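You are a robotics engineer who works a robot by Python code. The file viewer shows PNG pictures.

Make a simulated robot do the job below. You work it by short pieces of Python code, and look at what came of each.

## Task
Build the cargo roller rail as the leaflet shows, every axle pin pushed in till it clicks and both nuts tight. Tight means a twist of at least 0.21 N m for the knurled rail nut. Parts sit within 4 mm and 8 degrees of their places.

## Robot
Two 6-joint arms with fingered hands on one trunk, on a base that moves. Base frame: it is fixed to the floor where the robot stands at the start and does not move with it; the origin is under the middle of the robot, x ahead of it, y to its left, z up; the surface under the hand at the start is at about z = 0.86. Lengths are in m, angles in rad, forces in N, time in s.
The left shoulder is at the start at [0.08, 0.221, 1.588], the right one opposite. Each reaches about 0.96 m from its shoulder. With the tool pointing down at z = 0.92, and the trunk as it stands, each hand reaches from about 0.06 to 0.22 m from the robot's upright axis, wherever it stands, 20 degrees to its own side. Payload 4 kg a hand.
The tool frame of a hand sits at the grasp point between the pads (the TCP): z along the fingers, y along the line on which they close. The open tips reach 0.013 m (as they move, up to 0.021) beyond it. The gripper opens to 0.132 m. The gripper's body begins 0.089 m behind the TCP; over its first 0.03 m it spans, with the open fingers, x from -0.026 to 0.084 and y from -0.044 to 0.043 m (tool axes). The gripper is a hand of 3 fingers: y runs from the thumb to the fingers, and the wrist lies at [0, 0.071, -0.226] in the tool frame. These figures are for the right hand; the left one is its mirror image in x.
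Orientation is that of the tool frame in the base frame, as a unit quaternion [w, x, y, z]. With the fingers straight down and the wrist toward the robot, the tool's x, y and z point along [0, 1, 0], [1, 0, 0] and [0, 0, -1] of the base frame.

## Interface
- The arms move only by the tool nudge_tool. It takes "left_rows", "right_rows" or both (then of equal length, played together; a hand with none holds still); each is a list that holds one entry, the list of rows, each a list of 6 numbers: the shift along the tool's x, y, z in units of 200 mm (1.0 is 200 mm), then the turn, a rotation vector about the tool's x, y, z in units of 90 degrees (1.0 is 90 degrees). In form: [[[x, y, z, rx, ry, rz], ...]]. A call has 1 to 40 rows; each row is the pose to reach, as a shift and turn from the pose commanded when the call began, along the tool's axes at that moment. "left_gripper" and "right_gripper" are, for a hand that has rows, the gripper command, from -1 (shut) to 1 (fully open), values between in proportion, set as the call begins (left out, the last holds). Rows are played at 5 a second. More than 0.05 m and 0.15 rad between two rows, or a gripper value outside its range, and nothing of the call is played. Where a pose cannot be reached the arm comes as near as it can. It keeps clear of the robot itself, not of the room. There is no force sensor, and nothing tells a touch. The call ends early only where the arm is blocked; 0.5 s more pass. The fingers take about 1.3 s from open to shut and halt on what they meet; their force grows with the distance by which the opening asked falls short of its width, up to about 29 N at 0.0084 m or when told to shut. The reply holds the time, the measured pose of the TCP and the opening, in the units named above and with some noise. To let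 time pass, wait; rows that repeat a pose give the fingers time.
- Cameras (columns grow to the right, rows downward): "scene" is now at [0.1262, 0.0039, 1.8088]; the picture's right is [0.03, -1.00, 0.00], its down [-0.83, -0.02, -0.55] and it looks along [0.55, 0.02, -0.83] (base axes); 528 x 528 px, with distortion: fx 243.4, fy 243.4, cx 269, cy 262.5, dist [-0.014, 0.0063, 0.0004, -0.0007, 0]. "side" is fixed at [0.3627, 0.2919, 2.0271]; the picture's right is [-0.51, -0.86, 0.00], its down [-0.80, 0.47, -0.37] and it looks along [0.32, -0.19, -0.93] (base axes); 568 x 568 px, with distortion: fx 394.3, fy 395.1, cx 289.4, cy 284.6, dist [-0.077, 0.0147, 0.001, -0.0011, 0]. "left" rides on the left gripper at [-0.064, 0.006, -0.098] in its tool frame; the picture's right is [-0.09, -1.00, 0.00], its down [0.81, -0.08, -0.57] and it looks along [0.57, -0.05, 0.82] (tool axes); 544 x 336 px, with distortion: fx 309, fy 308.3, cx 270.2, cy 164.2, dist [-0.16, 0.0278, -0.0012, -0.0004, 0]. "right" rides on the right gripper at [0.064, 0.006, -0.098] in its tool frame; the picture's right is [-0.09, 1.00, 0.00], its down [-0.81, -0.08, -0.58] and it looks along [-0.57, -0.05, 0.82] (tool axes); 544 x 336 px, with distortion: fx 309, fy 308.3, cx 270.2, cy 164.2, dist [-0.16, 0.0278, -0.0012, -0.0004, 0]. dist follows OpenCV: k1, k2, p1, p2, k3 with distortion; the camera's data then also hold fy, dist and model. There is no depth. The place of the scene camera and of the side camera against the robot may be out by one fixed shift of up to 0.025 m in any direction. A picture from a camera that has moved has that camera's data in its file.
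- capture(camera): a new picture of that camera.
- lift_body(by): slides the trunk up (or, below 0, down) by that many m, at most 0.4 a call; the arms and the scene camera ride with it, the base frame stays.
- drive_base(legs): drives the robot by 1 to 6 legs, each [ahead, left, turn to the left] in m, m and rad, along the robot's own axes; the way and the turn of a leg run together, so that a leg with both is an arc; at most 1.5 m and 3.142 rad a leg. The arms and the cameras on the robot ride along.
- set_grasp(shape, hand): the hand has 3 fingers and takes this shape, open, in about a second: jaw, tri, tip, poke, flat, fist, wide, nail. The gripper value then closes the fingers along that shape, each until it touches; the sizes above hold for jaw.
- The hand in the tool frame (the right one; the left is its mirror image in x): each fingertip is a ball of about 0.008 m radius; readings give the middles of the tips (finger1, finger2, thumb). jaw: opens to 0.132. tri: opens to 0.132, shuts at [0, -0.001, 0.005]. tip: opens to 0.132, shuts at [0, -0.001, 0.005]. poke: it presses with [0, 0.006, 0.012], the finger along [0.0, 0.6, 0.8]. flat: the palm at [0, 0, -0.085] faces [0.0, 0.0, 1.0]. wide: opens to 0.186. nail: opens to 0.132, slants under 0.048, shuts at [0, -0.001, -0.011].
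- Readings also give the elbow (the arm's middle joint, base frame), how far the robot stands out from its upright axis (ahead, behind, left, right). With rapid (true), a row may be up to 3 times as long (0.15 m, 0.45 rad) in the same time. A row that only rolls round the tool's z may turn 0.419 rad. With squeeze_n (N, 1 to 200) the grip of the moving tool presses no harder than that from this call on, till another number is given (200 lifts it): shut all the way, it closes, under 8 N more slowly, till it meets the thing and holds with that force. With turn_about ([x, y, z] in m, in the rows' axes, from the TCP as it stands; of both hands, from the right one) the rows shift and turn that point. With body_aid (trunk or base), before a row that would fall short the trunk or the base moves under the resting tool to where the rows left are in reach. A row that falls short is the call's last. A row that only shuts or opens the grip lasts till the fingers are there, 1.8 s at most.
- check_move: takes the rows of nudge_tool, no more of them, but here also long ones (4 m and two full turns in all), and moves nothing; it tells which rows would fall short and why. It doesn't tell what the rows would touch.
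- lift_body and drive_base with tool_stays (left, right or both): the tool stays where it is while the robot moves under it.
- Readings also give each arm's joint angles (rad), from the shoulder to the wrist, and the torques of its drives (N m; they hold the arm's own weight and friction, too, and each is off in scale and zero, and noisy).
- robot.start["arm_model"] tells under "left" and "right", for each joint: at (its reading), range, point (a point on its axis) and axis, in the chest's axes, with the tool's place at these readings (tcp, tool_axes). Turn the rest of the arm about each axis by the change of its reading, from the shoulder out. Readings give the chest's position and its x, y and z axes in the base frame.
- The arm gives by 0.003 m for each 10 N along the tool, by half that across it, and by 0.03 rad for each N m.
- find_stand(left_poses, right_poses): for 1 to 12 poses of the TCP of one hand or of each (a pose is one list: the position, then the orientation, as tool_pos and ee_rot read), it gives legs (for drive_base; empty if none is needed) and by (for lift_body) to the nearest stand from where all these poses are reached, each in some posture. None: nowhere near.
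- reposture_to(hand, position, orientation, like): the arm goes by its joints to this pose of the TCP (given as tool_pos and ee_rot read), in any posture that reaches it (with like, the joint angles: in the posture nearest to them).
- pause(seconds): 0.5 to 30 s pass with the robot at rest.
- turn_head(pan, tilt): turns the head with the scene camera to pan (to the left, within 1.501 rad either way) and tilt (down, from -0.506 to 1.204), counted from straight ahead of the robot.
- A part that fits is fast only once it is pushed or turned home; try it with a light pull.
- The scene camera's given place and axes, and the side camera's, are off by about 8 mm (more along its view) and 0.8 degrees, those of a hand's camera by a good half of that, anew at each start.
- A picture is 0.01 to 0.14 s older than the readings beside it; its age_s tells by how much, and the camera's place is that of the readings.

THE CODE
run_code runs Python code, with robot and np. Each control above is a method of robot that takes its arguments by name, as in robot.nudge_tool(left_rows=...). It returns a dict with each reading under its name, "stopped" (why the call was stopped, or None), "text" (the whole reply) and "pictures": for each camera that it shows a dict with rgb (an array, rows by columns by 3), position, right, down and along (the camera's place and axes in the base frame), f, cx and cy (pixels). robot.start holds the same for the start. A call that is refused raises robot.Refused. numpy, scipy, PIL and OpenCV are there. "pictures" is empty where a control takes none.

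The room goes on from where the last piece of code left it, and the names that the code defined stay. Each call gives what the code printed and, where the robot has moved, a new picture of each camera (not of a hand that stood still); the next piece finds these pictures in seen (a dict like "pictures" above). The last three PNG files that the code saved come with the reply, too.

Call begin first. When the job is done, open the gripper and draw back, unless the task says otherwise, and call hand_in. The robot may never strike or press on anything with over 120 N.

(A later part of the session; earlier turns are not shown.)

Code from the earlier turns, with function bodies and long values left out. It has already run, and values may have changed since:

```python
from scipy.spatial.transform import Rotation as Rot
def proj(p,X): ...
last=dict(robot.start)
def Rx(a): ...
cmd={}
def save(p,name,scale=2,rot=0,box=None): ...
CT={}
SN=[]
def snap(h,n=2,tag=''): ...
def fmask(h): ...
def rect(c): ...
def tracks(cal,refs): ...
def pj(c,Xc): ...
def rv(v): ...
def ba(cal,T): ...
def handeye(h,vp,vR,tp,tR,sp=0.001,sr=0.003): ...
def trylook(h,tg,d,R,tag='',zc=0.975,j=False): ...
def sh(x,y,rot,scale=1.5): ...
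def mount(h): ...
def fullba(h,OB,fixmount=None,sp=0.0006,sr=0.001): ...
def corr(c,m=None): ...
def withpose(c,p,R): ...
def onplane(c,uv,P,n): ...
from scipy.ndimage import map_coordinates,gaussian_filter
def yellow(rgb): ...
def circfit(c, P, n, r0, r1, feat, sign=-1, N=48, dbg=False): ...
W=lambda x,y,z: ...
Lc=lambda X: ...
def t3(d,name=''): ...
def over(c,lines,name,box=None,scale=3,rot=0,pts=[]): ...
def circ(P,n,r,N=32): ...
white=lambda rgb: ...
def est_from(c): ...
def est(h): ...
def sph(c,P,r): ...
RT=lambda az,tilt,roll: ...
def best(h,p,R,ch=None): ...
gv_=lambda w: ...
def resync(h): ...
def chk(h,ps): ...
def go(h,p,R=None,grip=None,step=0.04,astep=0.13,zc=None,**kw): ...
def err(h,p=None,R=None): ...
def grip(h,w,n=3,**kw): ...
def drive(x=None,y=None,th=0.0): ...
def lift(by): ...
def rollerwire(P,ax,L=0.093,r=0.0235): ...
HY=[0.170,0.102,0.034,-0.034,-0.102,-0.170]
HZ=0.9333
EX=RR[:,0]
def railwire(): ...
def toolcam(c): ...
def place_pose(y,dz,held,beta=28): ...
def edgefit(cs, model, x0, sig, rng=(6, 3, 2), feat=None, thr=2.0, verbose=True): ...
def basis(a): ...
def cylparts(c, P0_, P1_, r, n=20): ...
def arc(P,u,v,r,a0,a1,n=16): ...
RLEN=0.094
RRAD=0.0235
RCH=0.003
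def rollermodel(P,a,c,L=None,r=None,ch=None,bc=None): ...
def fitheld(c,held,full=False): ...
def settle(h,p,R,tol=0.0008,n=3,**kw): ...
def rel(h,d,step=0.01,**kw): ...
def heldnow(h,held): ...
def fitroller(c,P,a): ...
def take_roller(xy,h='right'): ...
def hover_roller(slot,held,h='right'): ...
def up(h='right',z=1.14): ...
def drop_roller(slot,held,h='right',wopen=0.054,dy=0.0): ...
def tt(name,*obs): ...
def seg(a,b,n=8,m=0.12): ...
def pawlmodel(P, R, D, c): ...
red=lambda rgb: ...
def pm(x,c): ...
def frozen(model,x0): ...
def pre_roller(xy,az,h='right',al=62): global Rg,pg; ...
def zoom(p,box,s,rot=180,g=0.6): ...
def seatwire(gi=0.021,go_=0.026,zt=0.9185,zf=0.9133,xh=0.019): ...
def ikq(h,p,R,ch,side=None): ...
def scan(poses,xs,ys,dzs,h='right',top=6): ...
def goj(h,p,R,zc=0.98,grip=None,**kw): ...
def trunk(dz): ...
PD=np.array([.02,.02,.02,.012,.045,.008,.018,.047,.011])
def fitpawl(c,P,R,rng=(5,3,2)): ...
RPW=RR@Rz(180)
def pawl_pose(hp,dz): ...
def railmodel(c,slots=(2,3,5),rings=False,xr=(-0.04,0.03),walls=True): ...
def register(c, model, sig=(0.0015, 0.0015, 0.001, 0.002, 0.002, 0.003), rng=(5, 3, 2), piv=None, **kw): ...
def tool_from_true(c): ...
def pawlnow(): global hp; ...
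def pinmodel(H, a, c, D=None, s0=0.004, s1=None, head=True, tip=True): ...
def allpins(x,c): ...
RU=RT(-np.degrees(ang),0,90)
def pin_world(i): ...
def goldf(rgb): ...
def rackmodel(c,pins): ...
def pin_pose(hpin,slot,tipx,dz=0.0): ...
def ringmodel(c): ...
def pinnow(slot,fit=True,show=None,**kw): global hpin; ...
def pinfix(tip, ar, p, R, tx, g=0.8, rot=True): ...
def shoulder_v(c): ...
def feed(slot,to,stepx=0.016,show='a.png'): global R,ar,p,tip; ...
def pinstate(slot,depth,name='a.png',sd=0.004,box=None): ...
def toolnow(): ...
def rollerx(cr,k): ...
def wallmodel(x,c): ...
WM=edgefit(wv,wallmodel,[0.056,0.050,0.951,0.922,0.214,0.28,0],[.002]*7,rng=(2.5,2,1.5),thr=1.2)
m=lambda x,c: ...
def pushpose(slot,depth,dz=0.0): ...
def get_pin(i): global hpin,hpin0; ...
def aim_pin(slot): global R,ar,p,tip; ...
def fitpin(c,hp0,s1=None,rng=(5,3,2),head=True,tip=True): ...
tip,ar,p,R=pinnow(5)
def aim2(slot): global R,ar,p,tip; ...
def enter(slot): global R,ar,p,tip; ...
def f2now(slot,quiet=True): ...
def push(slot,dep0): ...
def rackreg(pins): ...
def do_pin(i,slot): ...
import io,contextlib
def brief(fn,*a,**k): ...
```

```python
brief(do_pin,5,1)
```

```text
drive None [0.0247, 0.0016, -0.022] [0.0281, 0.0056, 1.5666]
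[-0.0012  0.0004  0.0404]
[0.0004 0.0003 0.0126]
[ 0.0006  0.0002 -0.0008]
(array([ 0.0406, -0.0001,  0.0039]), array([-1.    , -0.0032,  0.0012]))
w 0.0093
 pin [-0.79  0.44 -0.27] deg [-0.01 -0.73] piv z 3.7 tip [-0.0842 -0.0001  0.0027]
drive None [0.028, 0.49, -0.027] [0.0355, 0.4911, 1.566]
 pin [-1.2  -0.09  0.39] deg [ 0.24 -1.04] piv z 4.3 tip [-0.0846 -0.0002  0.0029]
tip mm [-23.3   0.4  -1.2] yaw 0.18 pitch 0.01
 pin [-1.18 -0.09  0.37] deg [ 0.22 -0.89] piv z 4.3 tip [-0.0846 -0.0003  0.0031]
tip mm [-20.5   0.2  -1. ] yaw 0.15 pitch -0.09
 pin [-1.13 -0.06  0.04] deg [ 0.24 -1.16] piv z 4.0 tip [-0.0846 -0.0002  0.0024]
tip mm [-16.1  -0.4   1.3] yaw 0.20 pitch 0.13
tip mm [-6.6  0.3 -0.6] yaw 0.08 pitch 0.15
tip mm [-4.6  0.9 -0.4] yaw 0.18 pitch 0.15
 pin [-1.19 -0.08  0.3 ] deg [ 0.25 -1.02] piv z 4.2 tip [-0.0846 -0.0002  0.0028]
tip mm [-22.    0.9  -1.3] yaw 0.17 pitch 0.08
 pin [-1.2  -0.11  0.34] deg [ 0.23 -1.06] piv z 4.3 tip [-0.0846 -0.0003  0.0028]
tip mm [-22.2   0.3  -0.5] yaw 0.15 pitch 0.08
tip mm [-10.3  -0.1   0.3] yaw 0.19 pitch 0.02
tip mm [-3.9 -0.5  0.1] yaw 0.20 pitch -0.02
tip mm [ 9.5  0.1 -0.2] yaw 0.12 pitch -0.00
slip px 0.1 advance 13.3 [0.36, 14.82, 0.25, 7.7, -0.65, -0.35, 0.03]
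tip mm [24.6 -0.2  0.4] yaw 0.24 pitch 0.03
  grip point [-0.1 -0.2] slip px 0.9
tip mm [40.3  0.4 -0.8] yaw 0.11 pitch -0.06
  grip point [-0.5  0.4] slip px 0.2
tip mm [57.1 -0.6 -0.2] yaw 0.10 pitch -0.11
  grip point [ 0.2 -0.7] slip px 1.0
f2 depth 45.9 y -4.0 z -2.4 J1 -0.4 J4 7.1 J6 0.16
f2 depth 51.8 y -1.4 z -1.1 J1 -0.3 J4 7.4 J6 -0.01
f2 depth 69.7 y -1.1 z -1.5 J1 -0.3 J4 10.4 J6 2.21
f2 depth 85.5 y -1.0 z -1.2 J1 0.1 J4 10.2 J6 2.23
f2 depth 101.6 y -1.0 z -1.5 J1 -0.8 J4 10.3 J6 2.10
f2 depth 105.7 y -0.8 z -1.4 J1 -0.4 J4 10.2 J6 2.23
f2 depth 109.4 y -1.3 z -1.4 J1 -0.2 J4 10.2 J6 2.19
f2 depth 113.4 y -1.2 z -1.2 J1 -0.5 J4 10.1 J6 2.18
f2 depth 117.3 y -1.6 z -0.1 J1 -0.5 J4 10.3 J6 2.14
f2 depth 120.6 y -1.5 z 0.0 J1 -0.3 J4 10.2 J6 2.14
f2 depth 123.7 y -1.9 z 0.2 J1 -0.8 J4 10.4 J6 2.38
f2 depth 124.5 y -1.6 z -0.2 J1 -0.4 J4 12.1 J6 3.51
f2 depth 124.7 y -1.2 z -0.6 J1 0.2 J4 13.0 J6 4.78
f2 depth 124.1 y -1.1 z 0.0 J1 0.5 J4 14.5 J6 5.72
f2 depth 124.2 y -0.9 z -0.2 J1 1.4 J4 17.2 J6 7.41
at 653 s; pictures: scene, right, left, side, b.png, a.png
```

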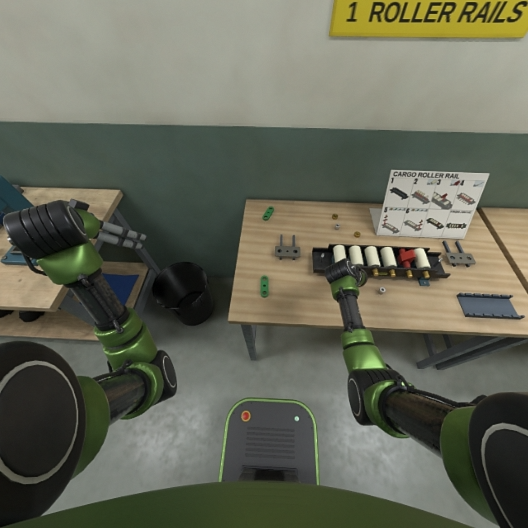

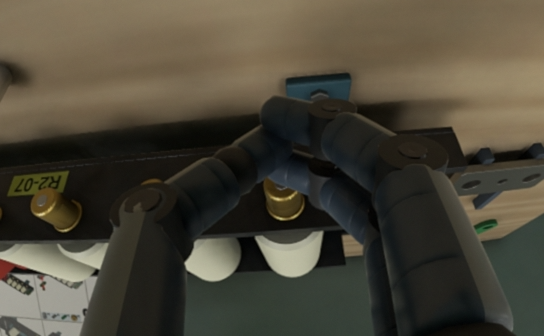

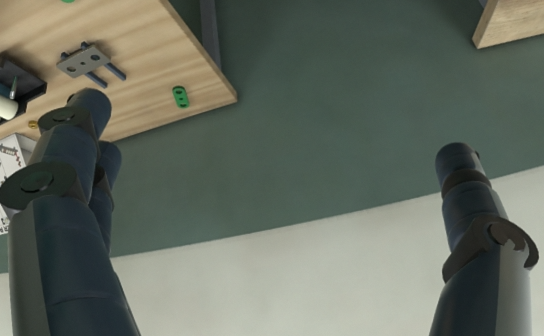

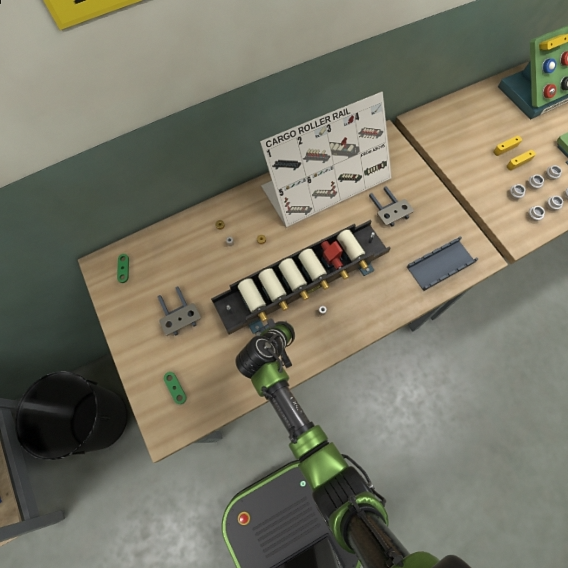

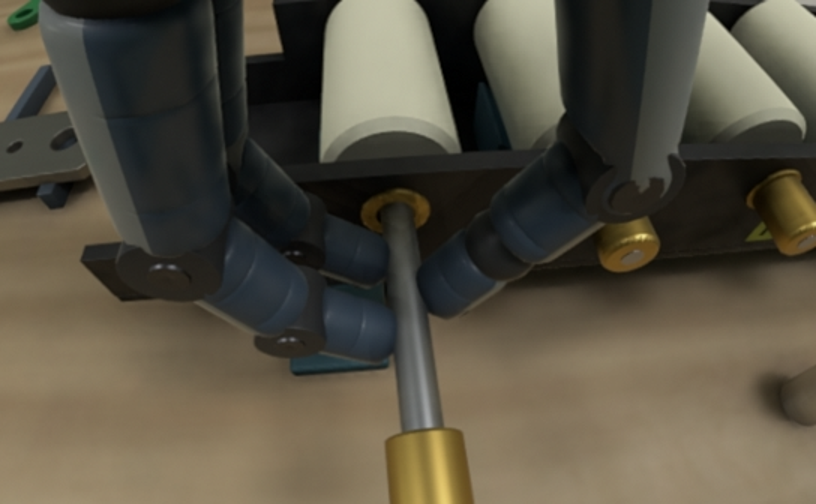

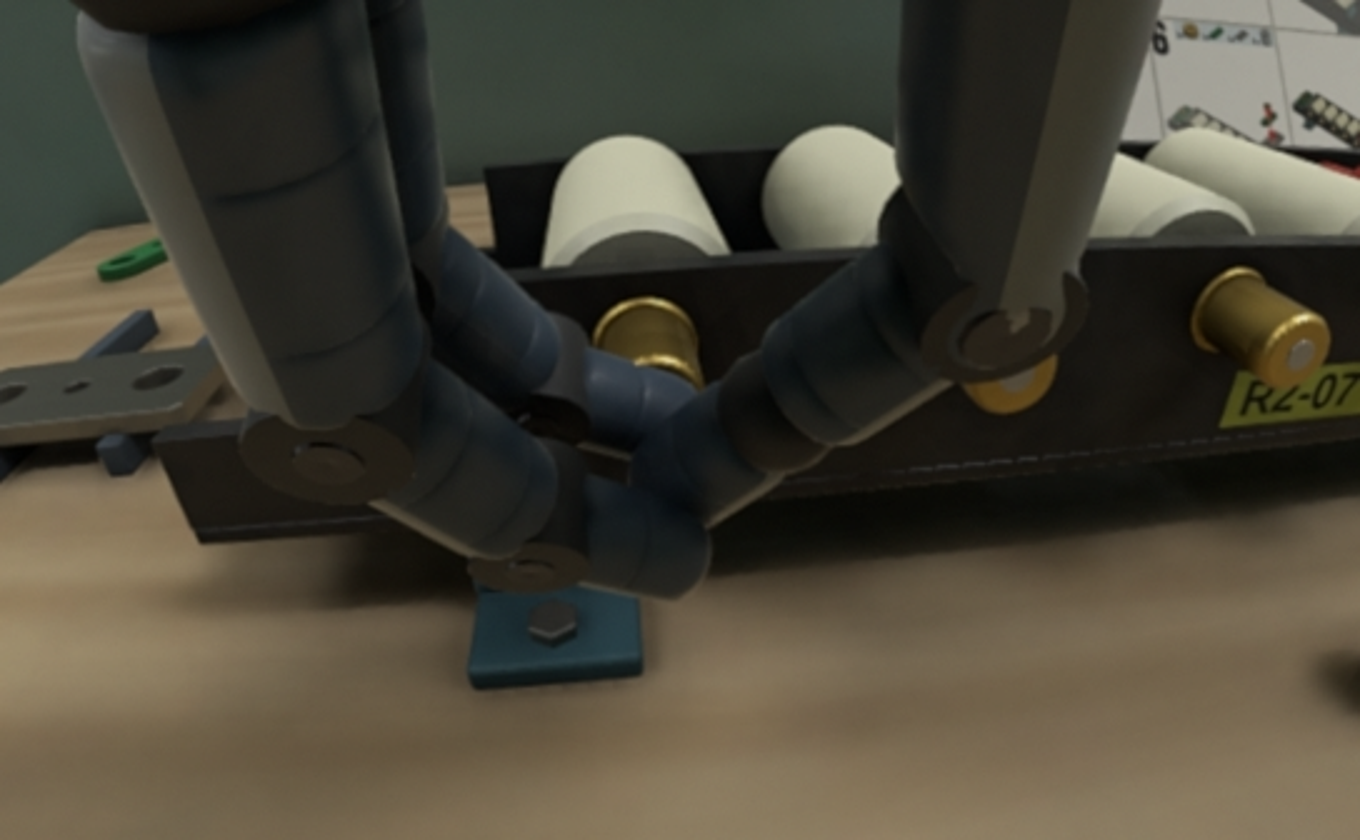

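```python
go('right',np.r_[cmd['right'][0][:2],1.08],RT(0,30,100),grip=1)
go('right',[0.62,0.2,1.16],RT(0,35,100))
trunk(-0.1);drive(0.12,0.2)
goj('right',[0.68,0.0,1.14],RT(0,35,-95),zc=1.03);resync('right')
iv=[]
for xx,yy in((-0.062,-0.1),(-0.062,0.1),(0.06,0.1),(0.06,-0.1)):
    R_=RT(-1.85,35,-95);cR=R_@CT['right'][1]
    go('right',W(xx,yy,1.15)-R_@CT['right'][0],R_,zc=0.995);iv.append(snap('right'))
ims=[np.array(over(corr(c),[],None,(130,110,430,230),5)) for c in iv]
save(np.vstack(ims[:2]),'a.png',1);save(np.vstack(ims[2:]),'b.png',1)
```

```text
lift None [0.0358, 0.4944, 1.4877]
drive None [0.1307, 0.2072, -0.031] [0.1282, 0.2113, 1.488]
at 674 s; pictures: scene, right, left, side, a.png, b.png
```

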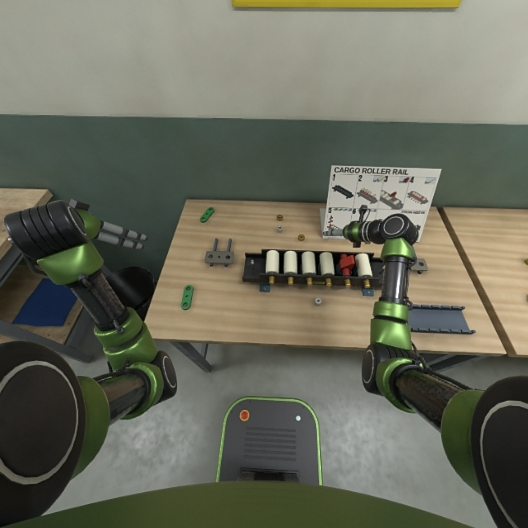

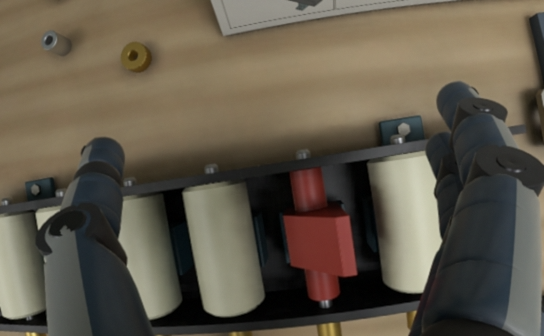

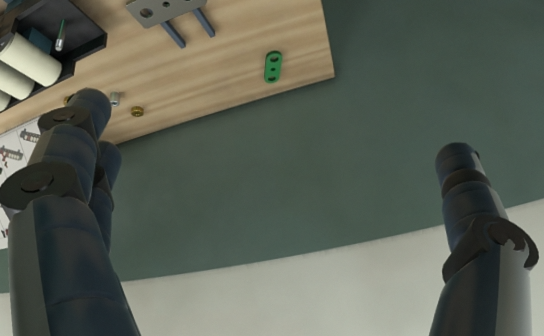

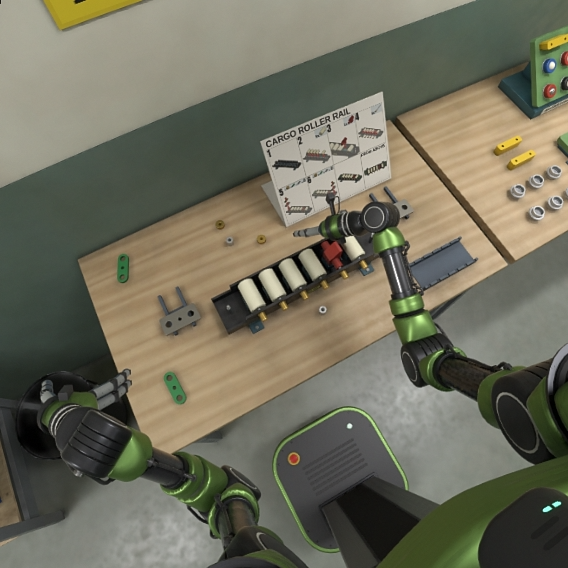

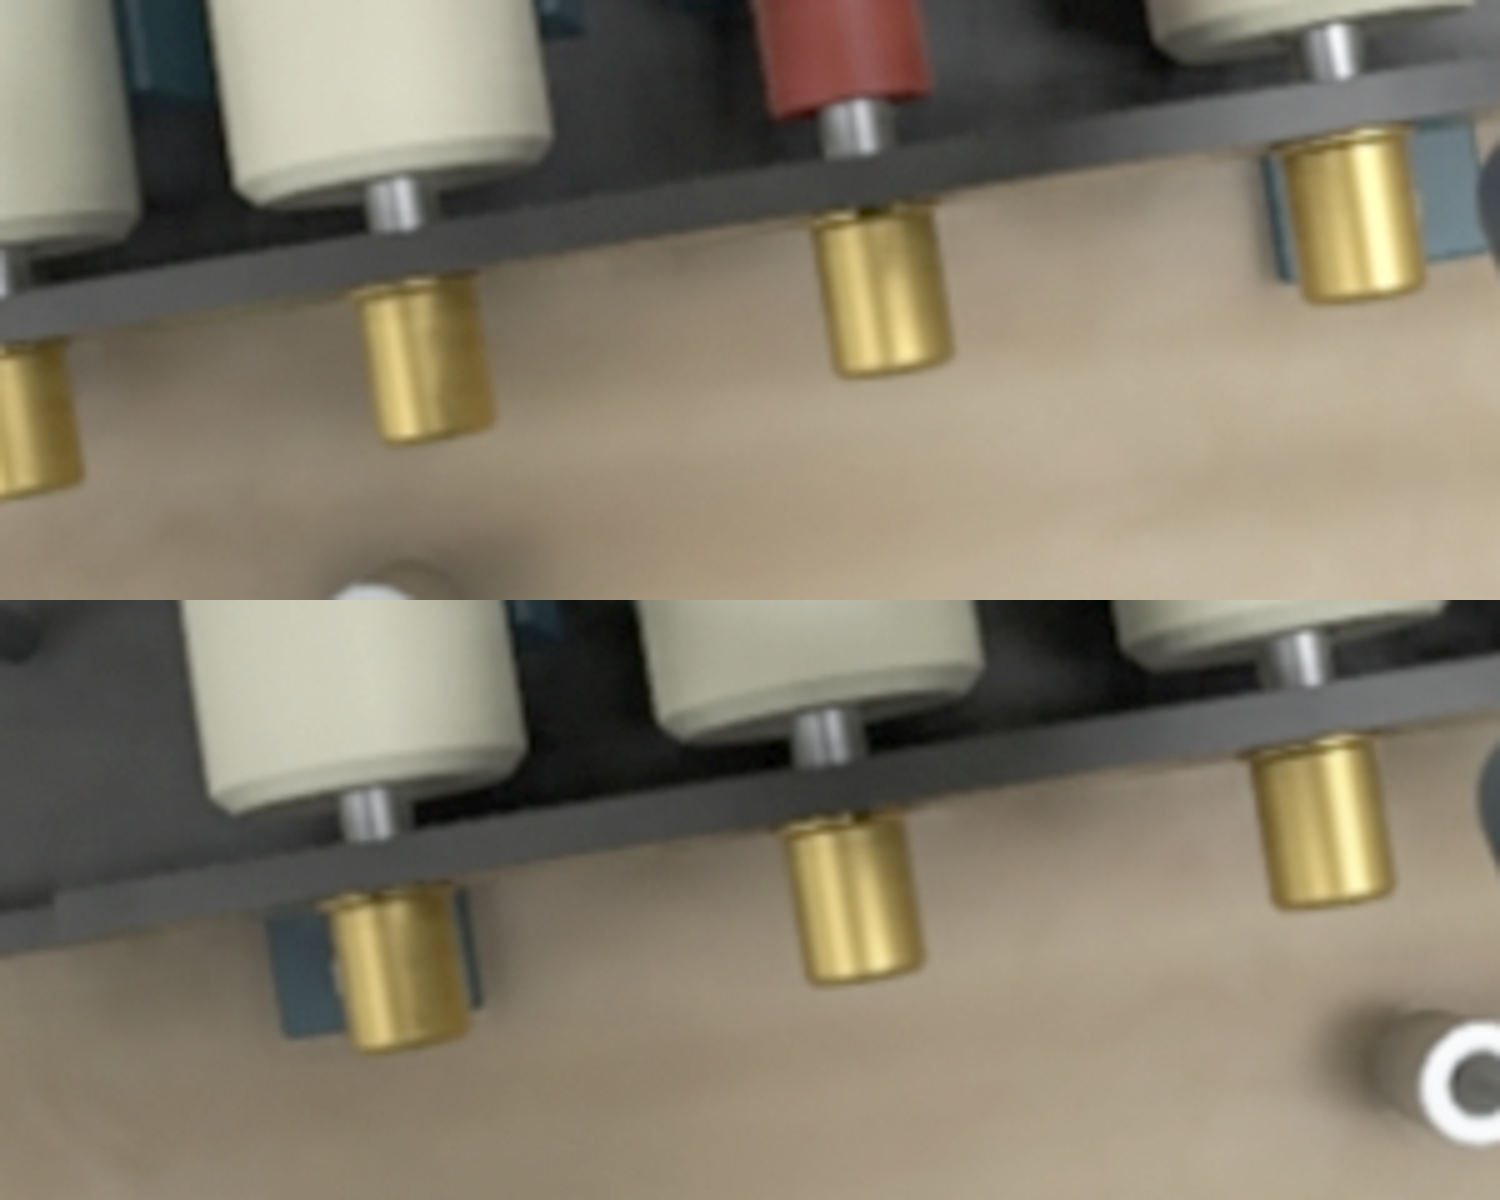

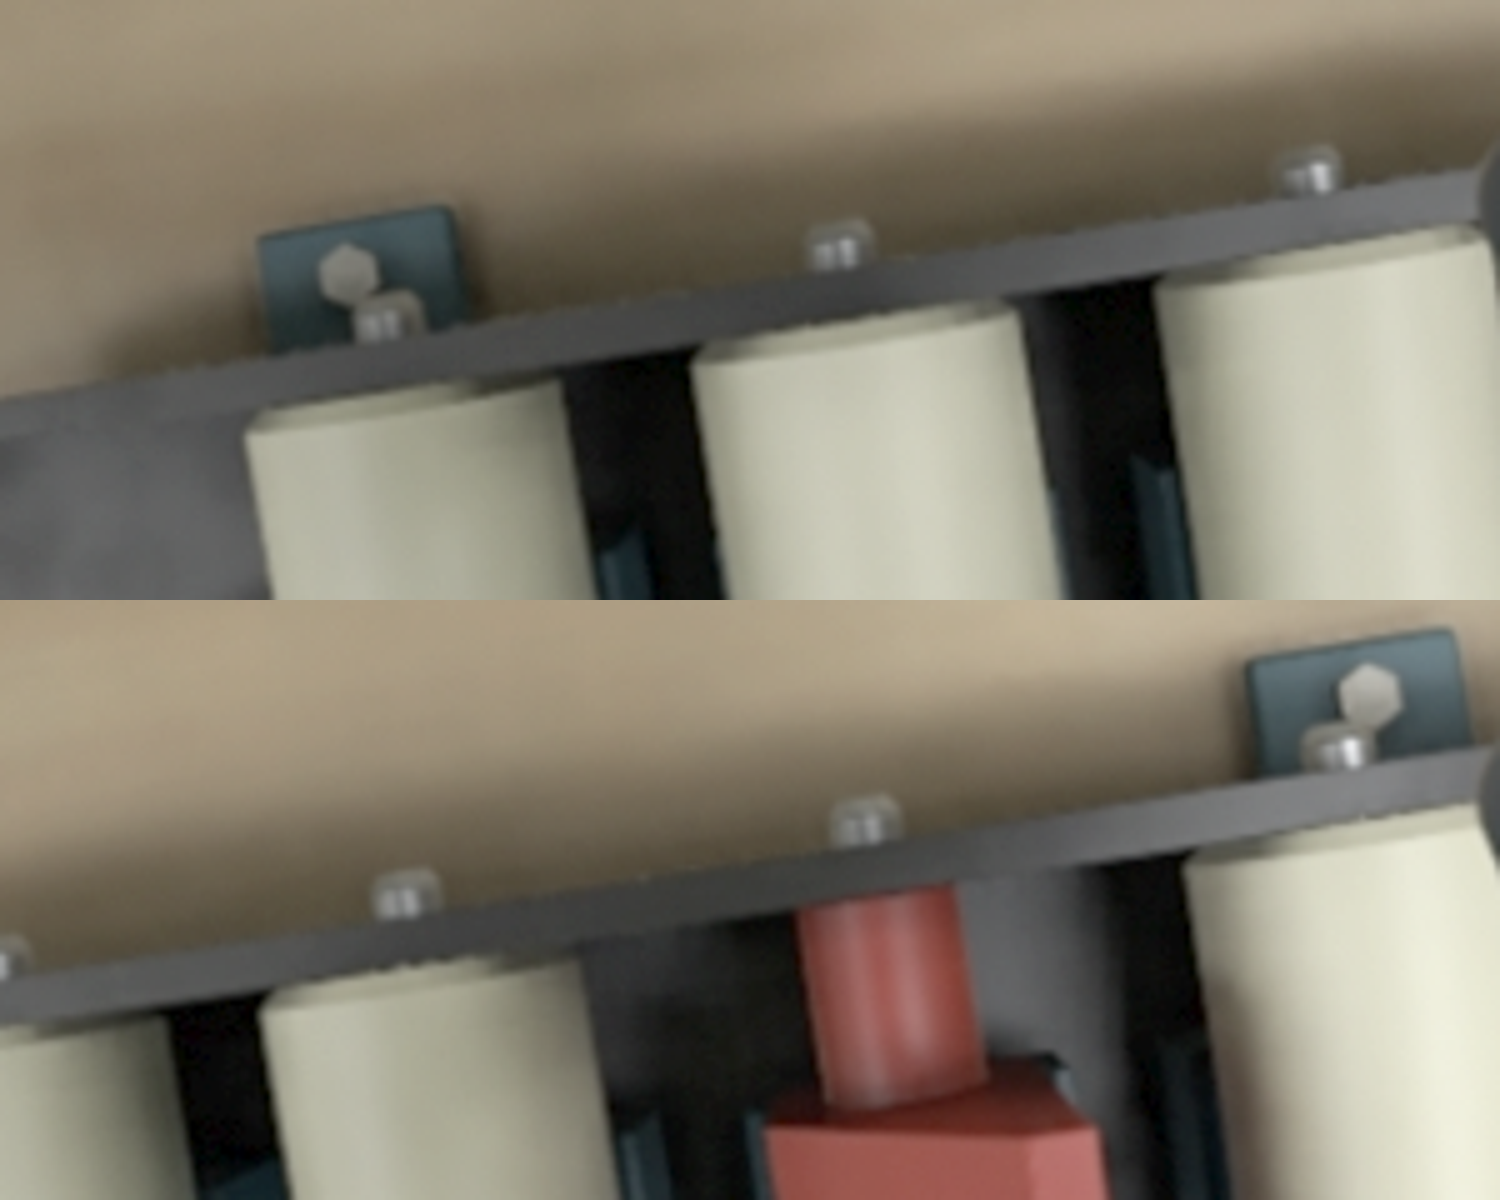

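```python
go('right',[0.70,-0.03,1.13],RT(0,35,-95))
goj('right',[0.68,-0.05,1.12],RT(0,25,95),zc=1.03)
trunk(-0.05);drive(0.10,0.2)
def railreg(c=None):
    c=c or snap('right')
    def mdl(c):
        L=wallmodel(WM,c)
        for k in(0,1,2,3,5): L+=cylparts(c,W(-0.038,HY[k],HZ),W(0.03,HY[k],HZ),RRAD,14)[0]
        return L
    return register(corr(c),mdl,sig=(.0015,.0015,.0007,.001,.001,.002),rng=(4,2,2))
def partx(cr,k,x0):
    best_=None
    if k==4: m=lambda x,c:pawlmodel(W(x[0]+WM[6],HY[k],HZ),RPW,PD,c)
    else:
        def m(x,c):
            L=rollermodel(W(x[0]+WM[6],HY[k],HZ),-EX,c);S_,u,v=cylparts(c,W(0,HY[k],HZ),W(0.01,HY[k],HZ),RRAD)
            return [arc(W(x[0]+WM[6]-RLEN/2,HY[k],HZ),u,v,RRAD-RCH,-70,70,20),L[3],L[5]]
    x=edgefit([cr],m,[x0],[.004],rng=(4,2,2));return x[0],m(x,cr)
def recentre(slot,show='a.png'):
    k=slot-1;wz,wo=(0.010,0.047) if k==4 else(0.013,0.051)
    pg=W(0.003,HY[k],HZ+wz)
    go('right',pg+[0,0,0.065],RU,grip=gv_(wo+0.004));resync('right')
    cr=railreg();p,R=tool_from_true(cr)
    rel('right',pg+[0,0,0.022]-p,step=0.02,grip=gv_(wo));cr=railreg();p,R=tool_from_true(cr);print('off',p-pg)
    assert np.abs((p-pg)[:2]).max()<0.003
    rel('right',(pg-p)*[0.8,0.8,1],step=0.008);cr=railreg();p,R=tool_from_true(cr);print('off',p-pg)
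    x,Ls=partx(cr,k,0.0037);print('x before %.1f'%(x*1000))
    print('w',grip('right',0,4,squeeze_n=15))
    for it in range(6):
        rel('right',-EX*np.clip(x,-0.003,0.003),step=0.001);cr=railreg();x,Ls=partx(cr,k,x-np.clip(x,-0.003,0.003)*0.6);print('x %.1f'%(x*1000),'J6',last['right_joint torques'][5])
        if abs(x)<0.0009: break
    grip('right',wo,4);rel('right',[0,0,0.022],step=0.008)
    cr=railreg();x,Ls=partx(cr,k,x);print('x after %.1f'%(x*1000))
    over(cr,Ls+wallmodel(WM,cr),show,(130,0,420,260),3.5,1)
    rel('right',[0,0,0.045],step=0.02)
brief(recentre,6)
```

```text
lift None [0.1288, 0.2106, 1.5376]
drive None [0.0959, 0.2023, -0.033] [0.0986, 0.2025, 1.5385]
off [ 0.0011 -0.0015  0.0258]
off [ 0.0001 -0.0054 -0.0028]
x before 4.0
w 0.0371
x 4.0 J6 -1.08
x 3.7 J6 -2.49
x 3.0 J6 -3.1
x 0.0 J6 -3.12
x after -0.5
at 701 s; pictures: scene, right, left, side, a.png
```

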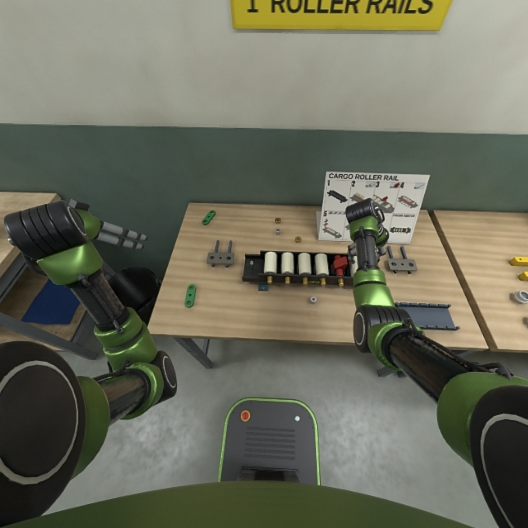

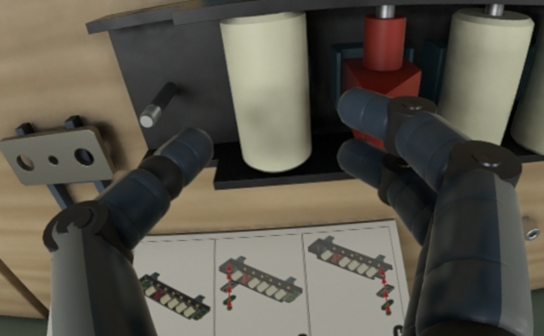

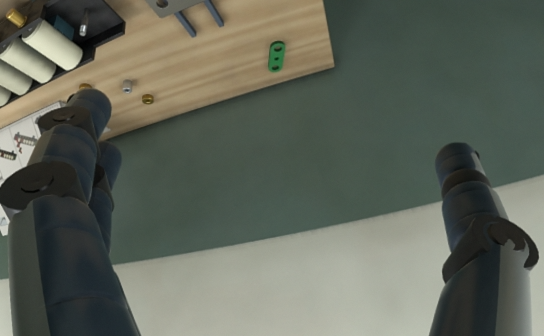

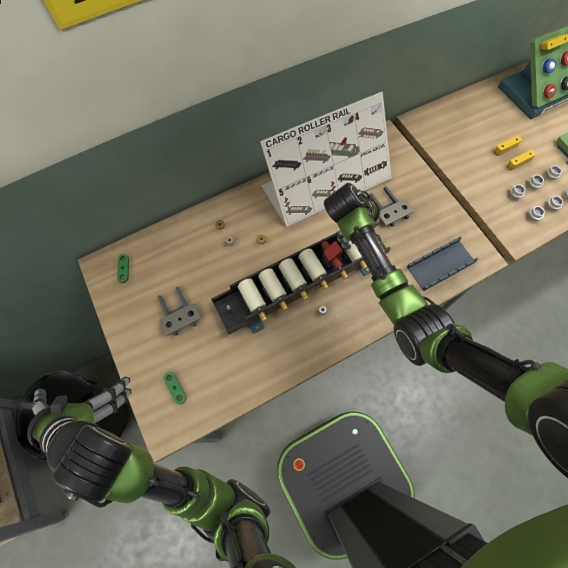

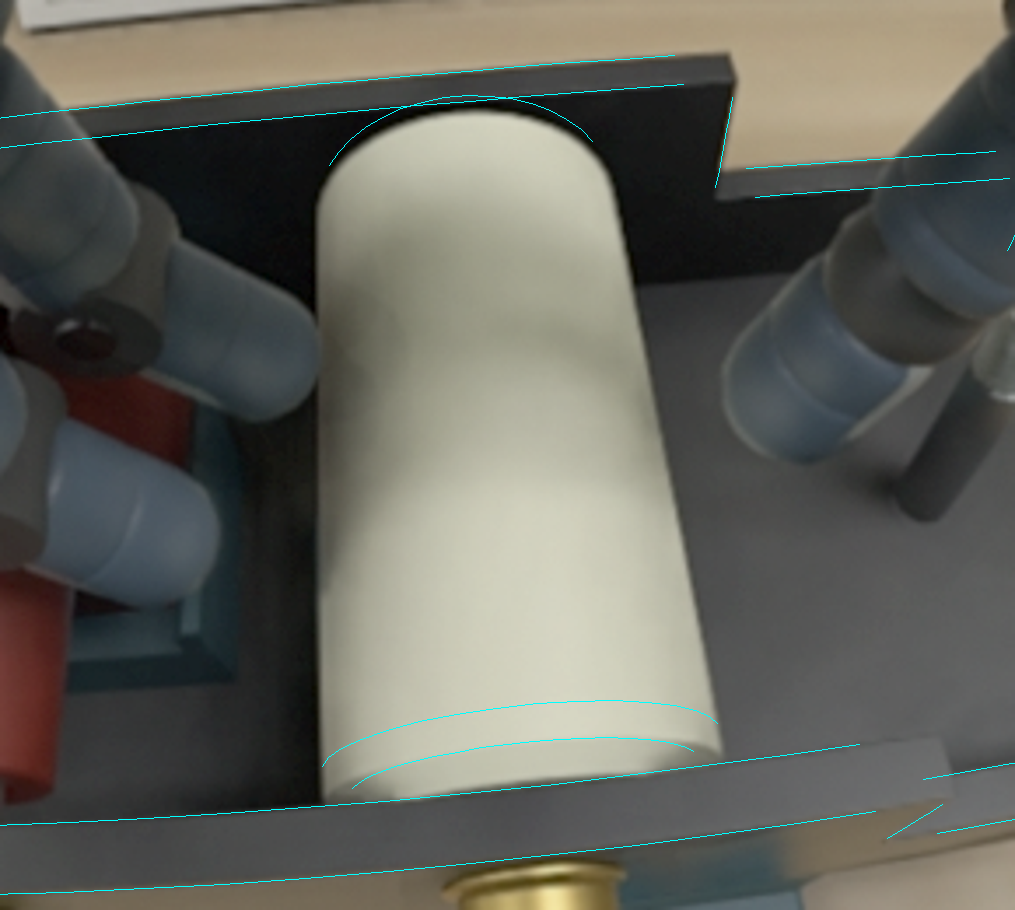

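```python
def edgescore(c,Ls,F):
    Ls=[proj(c,L) for L in Ls];uv=np.vstack(Ls);t=np.vstack([np.gradient(L,axis=0) for L in Ls]);t/=np.linalg.norm(t,axis=1)[:,None]+1e-12;n=t[:,::-1]*[1,-1]
    ok=(uv[:,0]>3)&(uv[:,0]<540)&(uv[:,1]>3)&(uv[:,1]<332);g=0
    for k in range(F.shape[2]):
        a=uv+0.6*n;b=uv-0.6*n;g=g+(map_coordinates(F[...,k],[a[:,1],a[:,0]],order=1,mode='nearest')-map_coordinates(F[...,k],[b[:,1],b[:,0]],order=1,mode='nearest'))**2
    return (np.sqrt(g)**0.7*ok).sum()
def partlines(c,k,x):
    x=x+WM[6]
    if k==4: return pawlmodel(W(x,HY[k],HZ),RPW,PD,c)
    S_,u,v=cylparts(c,W(0,HY[k],HZ),W(0.01,HY[k],HZ),RRAD);L=[]
    cx=Lc(c['position'])[0]
    for s in(-1,1):
        L.append(arc(W(x+s*(RLEN/2-RCH),HY[k],HZ),u,v,RRAD,-65,65,20))
        if s*cx>RLEN/2-0.1*np.sign(1) and s*cx>-0.04: L.append(arc(W(x+s*RLEN/2,HY[k],HZ),u,v,RRAD-RCH,-55,55,16))
    return L
def partx(cr,k,x0=None):
    F=gaussian_filter(cr['rgb'].astype(float),(0.6,0.6,0));xs=np.arange(-0.006,0.0061,0.0002)
    s=np.array([edgescore(cr,partlines(cr,k,x),F) for x in xs]);x=xs[s.argmax()];return x,partlines(cr,k,x)
go('right',W(-0.01,HY[4],1.03),RT(-1.85,5,90),grip=1)
cr=railreg();L=[]
for k in(3,4,5):
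    x,Ls=partx(cr,k);print(k+1,'x %.1f'%(x*1000));L+=Ls
x,_=partx(cr,4);P_,R_=fitpawl(cr,W(x+WM[6],HY[4],HZ),RPW);print('pawl',Lc(P_)-[0,HY[4],HZ],np.degrees(Rot.from_matrix(R_@RPW.T).as_rotvec()))
over(cr,L+wallmodel(WM,cr),'a.png',(100,0,460,220),4.4,1)
```

```text
fit n 215 med px 0.24 inl 0.89
 reg mm [ 0.2  1.4 -0.3] deg [ 0.12 -0.   -0.  ]
4 x 3.6
5 x 3.2
6 x -4.0
fit n 113 med px 0.24 inl 0.89
pawl [ 0.0041  0.0002 -0.0007] [ 1.2299 -0.148   0.0091]
at 702 s; pictures: scene, right, side, a.png
```

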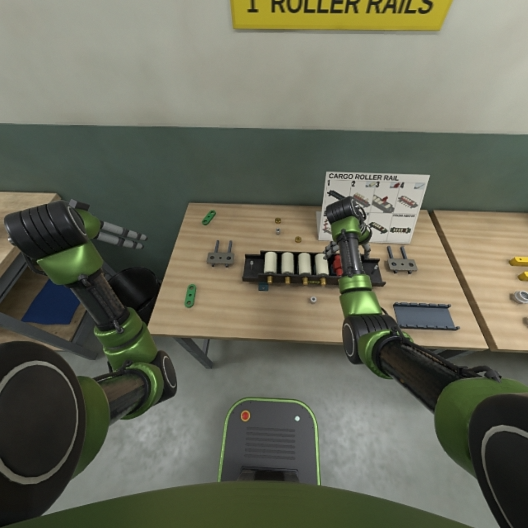

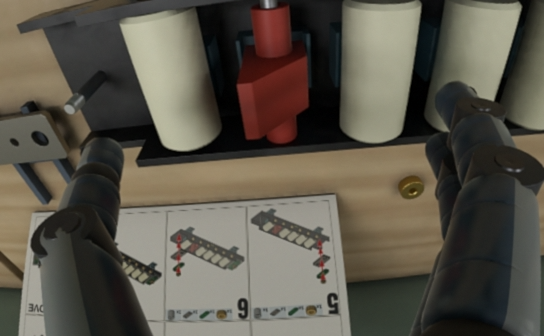

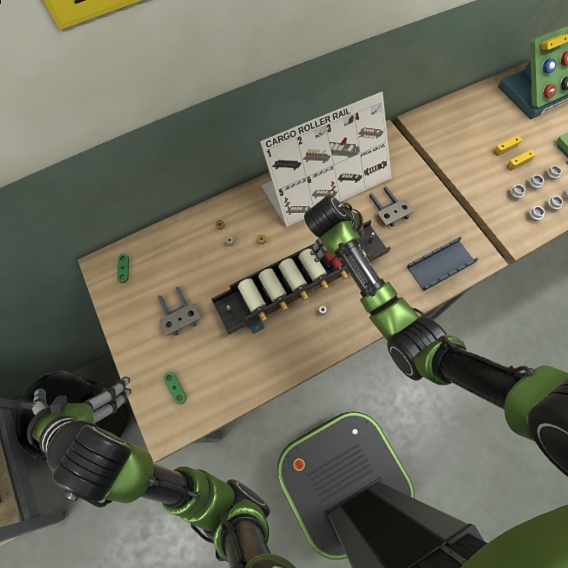

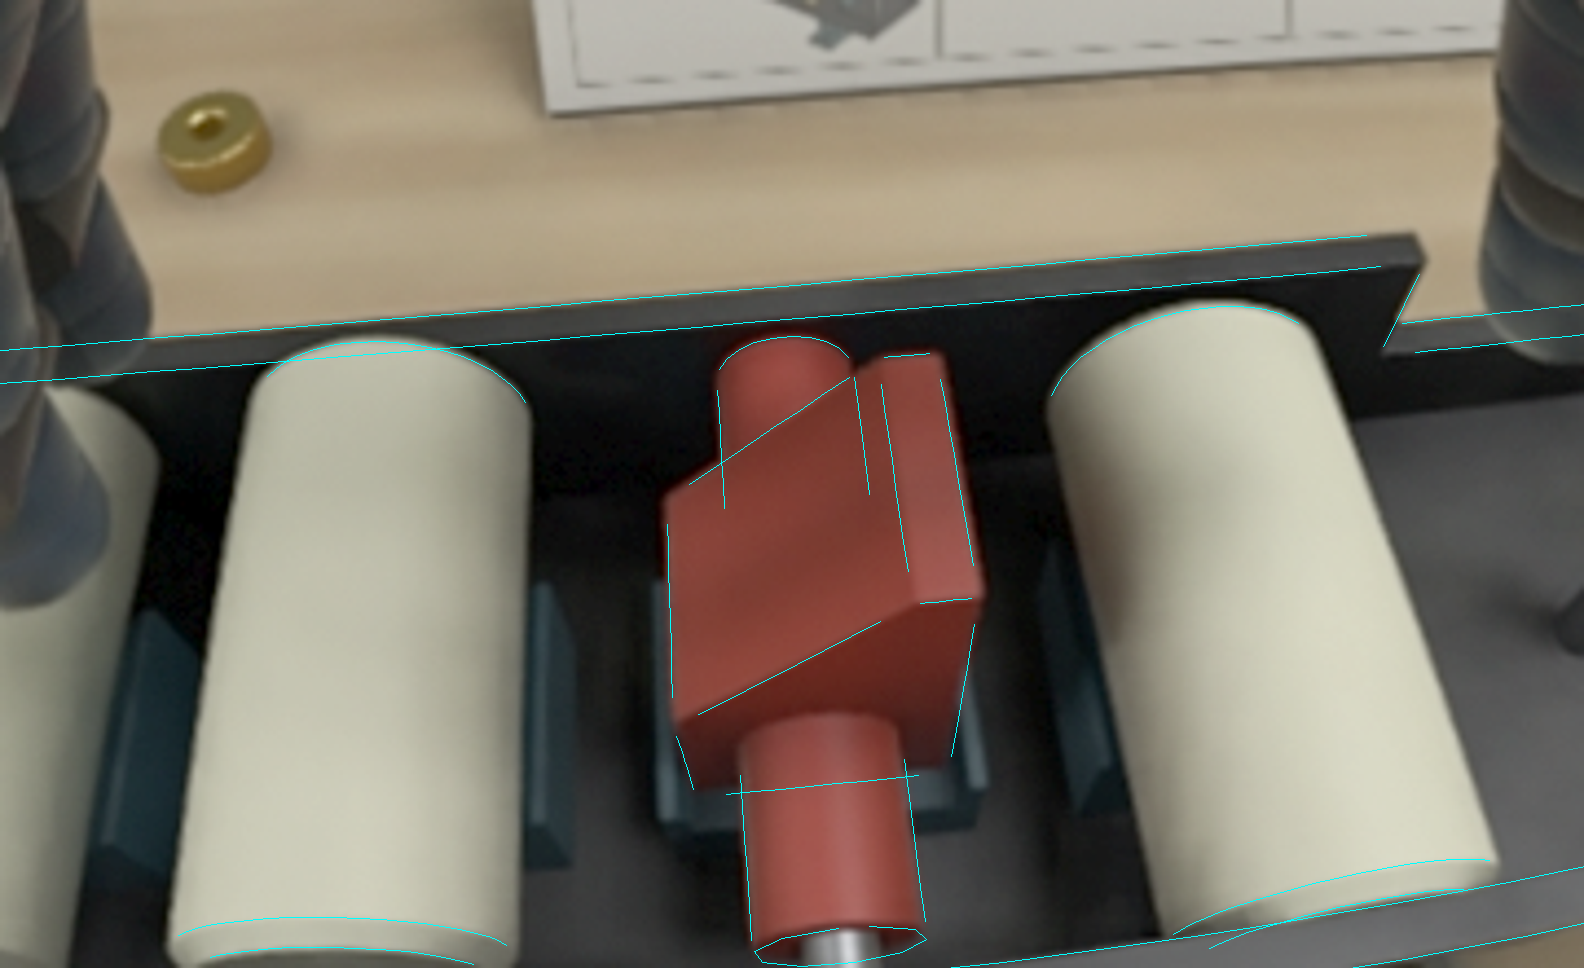

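```python
def recentre(slot,lean=0,show='a.png'):
    k=slot-1;wz,wo=(0.010,0.047) if k==4 else(0.012,0.051)
    Rl=rv(EX*np.radians(lean))@RU;upv=-Rl[:,2]
    pg=W(0.0,HY[k],HZ)+upv*wz
    go('right',pg+upv*0.07,Rl,grip=gv_(wo+0.004));resync('right')
    cr=railreg();p,R=tool_from_true(cr)
    rel('right',pg+upv*0.03-p,step=0.02,grip=gv_(wo));cr=railreg();p,R=tool_from_true(cr);d=p-pg-upv*0.03;print('off',d)
    assert np.abs(d).max()<0.005
    rel('right',-upv*0.03-0.7*d,step=0.008);cr=railreg();p,R=tool_from_true(cr);print('off',p-pg)
    x,Ls=partx(cr,k);print('x before %.1f'%(x*1000));x0=x;s=-np.sign(x)
    print('w',grip('right',0,4,squeeze_n=15));T0=last['right_joint torques'][5]
    for it in range(12):
        T=abs(last['right_joint torques'][5]-T0);st=0.003 if T<1.3 and abs(x-x0)<0.001 else 0.0012
        rel('right',EX*s*st,step=0.001);cr=railreg();x,Ls=partx(cr,k);print('x %.1f'%(x*1000),'J6',last['right_joint torques'][5])
        if x*s>-0.0008: break
    rel('right',-EX*s*0.004,step=0.002)
    grip('right',wo,4);rel('right',upv*0.03,step=0.008)
    cr=railreg();x,Ls=partx(cr,k);print('x after %.1f'%(x*1000))
    over(cr,Ls+wallmodel(WM,cr),show,(130,0,420,260),3.5,1)
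    rel('right',upv*0.04,step=0.02)
brief(recentre,6,20)
```

```text
off [-0.0002  0.0007 -0.0016]
off [0.0004 0.0007 0.0004]
x before -4.0
w 0.0399
x -1.2 J6 0.06
x 0.6 J6 -0.21
x after -3.8
at 715 s; pictures: scene, right, side, a.png
```

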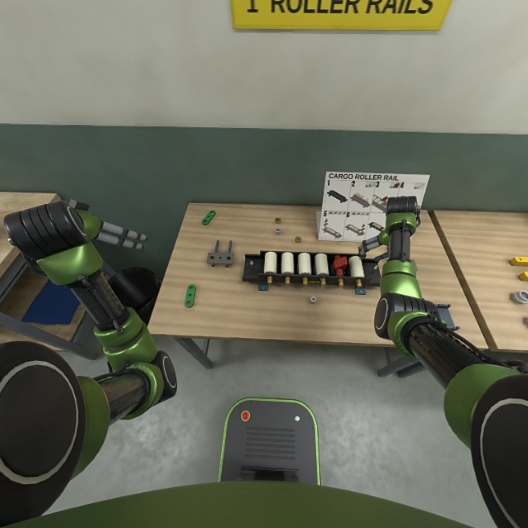

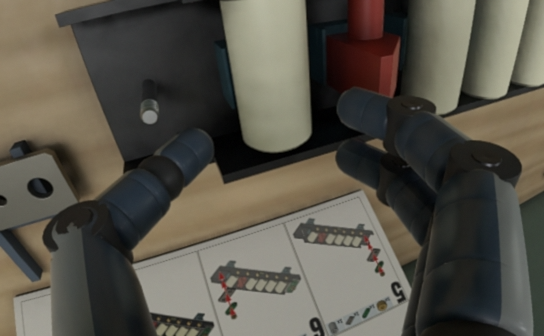

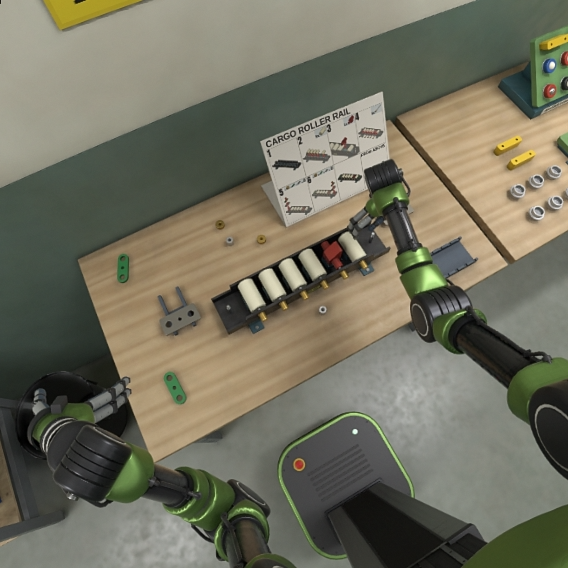

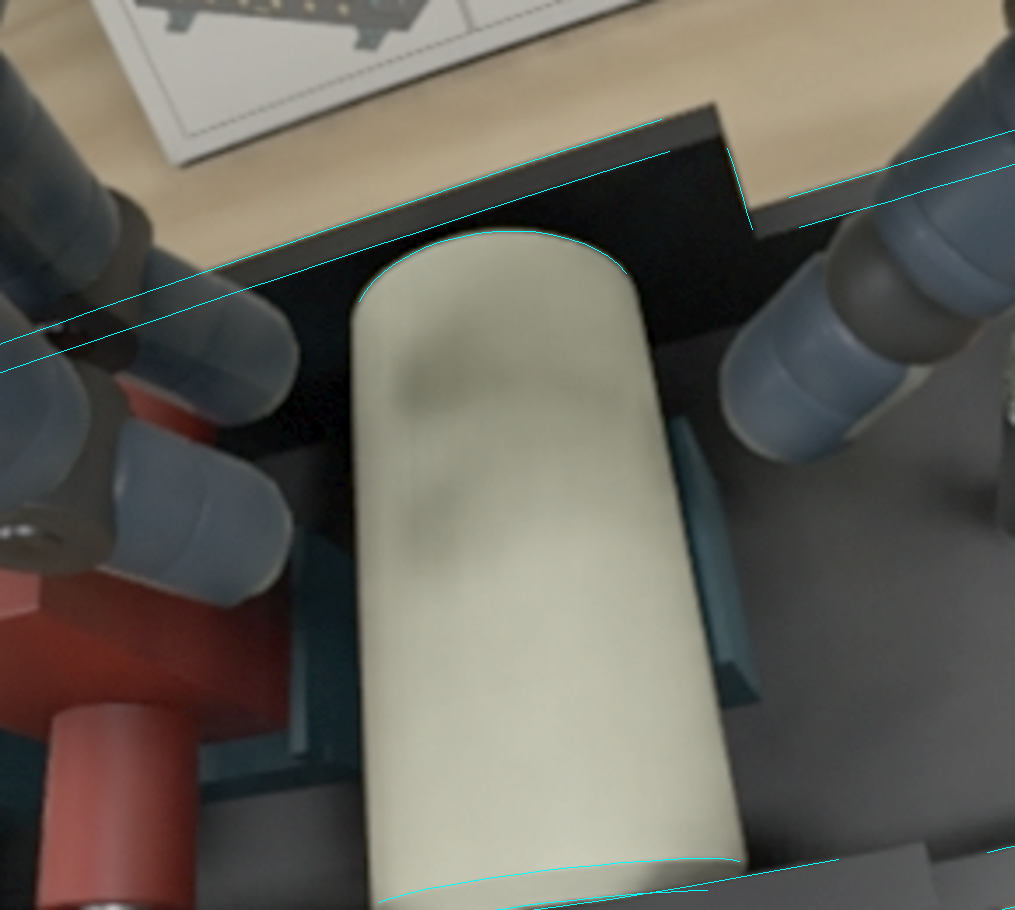

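```python
def recentre(slot,lean=0,show='a.png'):
    k=slot-1;wz,wo=(0.010,0.047) if k==4 else(0.012,0.051)
    Rl=rv(EX*np.radians(lean))@RU;upv=-Rl[:,2]
    pg=W(0.0,HY[k],HZ)+upv*wz
    go('right',pg+upv*0.07,Rl,grip=gv_(wo+0.004));resync('right')
    cr=railreg();p,R=tool_from_true(cr)
    rel('right',pg+upv*0.03-p,step=0.02,grip=gv_(wo));cr=railreg();p,R=tool_from_true(cr);d=p-pg-upv*0.03;print('off',d)
    assert np.abs(d).max()<0.005
    rel('right',-upv*0.03-0.7*d,step=0.008);cr=railreg();p,R=tool_from_true(cr);print('off',p-pg)
    x,Ls=partx(cr,k);print('slot',slot,'x before %.1f'%(x*1000))
    print('w',grip('right',0,4,squeeze_n=10))
    for it in range(5):
        rel('right',-EX*np.clip(0.85*x,-0.003,0.003),step=0.001);cr=railreg();x,Ls=partx(cr,k);print('x %.1f'%(x*1000),'J6',last['right_joint torques'][5])
        if abs(x)<0.0009 or abs(last['right_joint torques'][5])>2.2: break
    grip('right',wo,4);rel('right',upv*0.03,step=0.008)
    cr=railreg();x,Ls=partx(cr,k);print('x after %.1f'%(x*1000))
    over(cr,Ls+wallmodel(WM,cr),show,(130,0,420,260),3,1)
    rel('right',upv*0.04,step=0.02)
brief(recentre,6,20,'a.png');brief(recentre,5,0,'b.png');brief(recentre,4,0,'c.png')
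```

```text
off [0.0004 0.0005 0.0002]
off [-0.0008 -0.0011  0.0015]
slot 6 x before -4.2
w 0.0393
x -1.4 J6 -0.05
x -0.4 J6 0.01
x after 0.4

off [-0.0012  0.0006  0.0005]
off [ 0.0001 -0.0011 -0.0015]
slot 5 x before 3.4
w 0.0361
x 1.8 J6 -0.42
x -0.6 J6 -0.3
x after -1.0

off [-0.0002  0.0002  0.    ]
off [-0.0005 -0.0009 -0.0007]
slot 4 x before 3.4
w 0.0408
x 0.4 J6 -0.54
x after -0.0
at 746 s; pictures: scene, right, side, a.png, b.png, c.png
```

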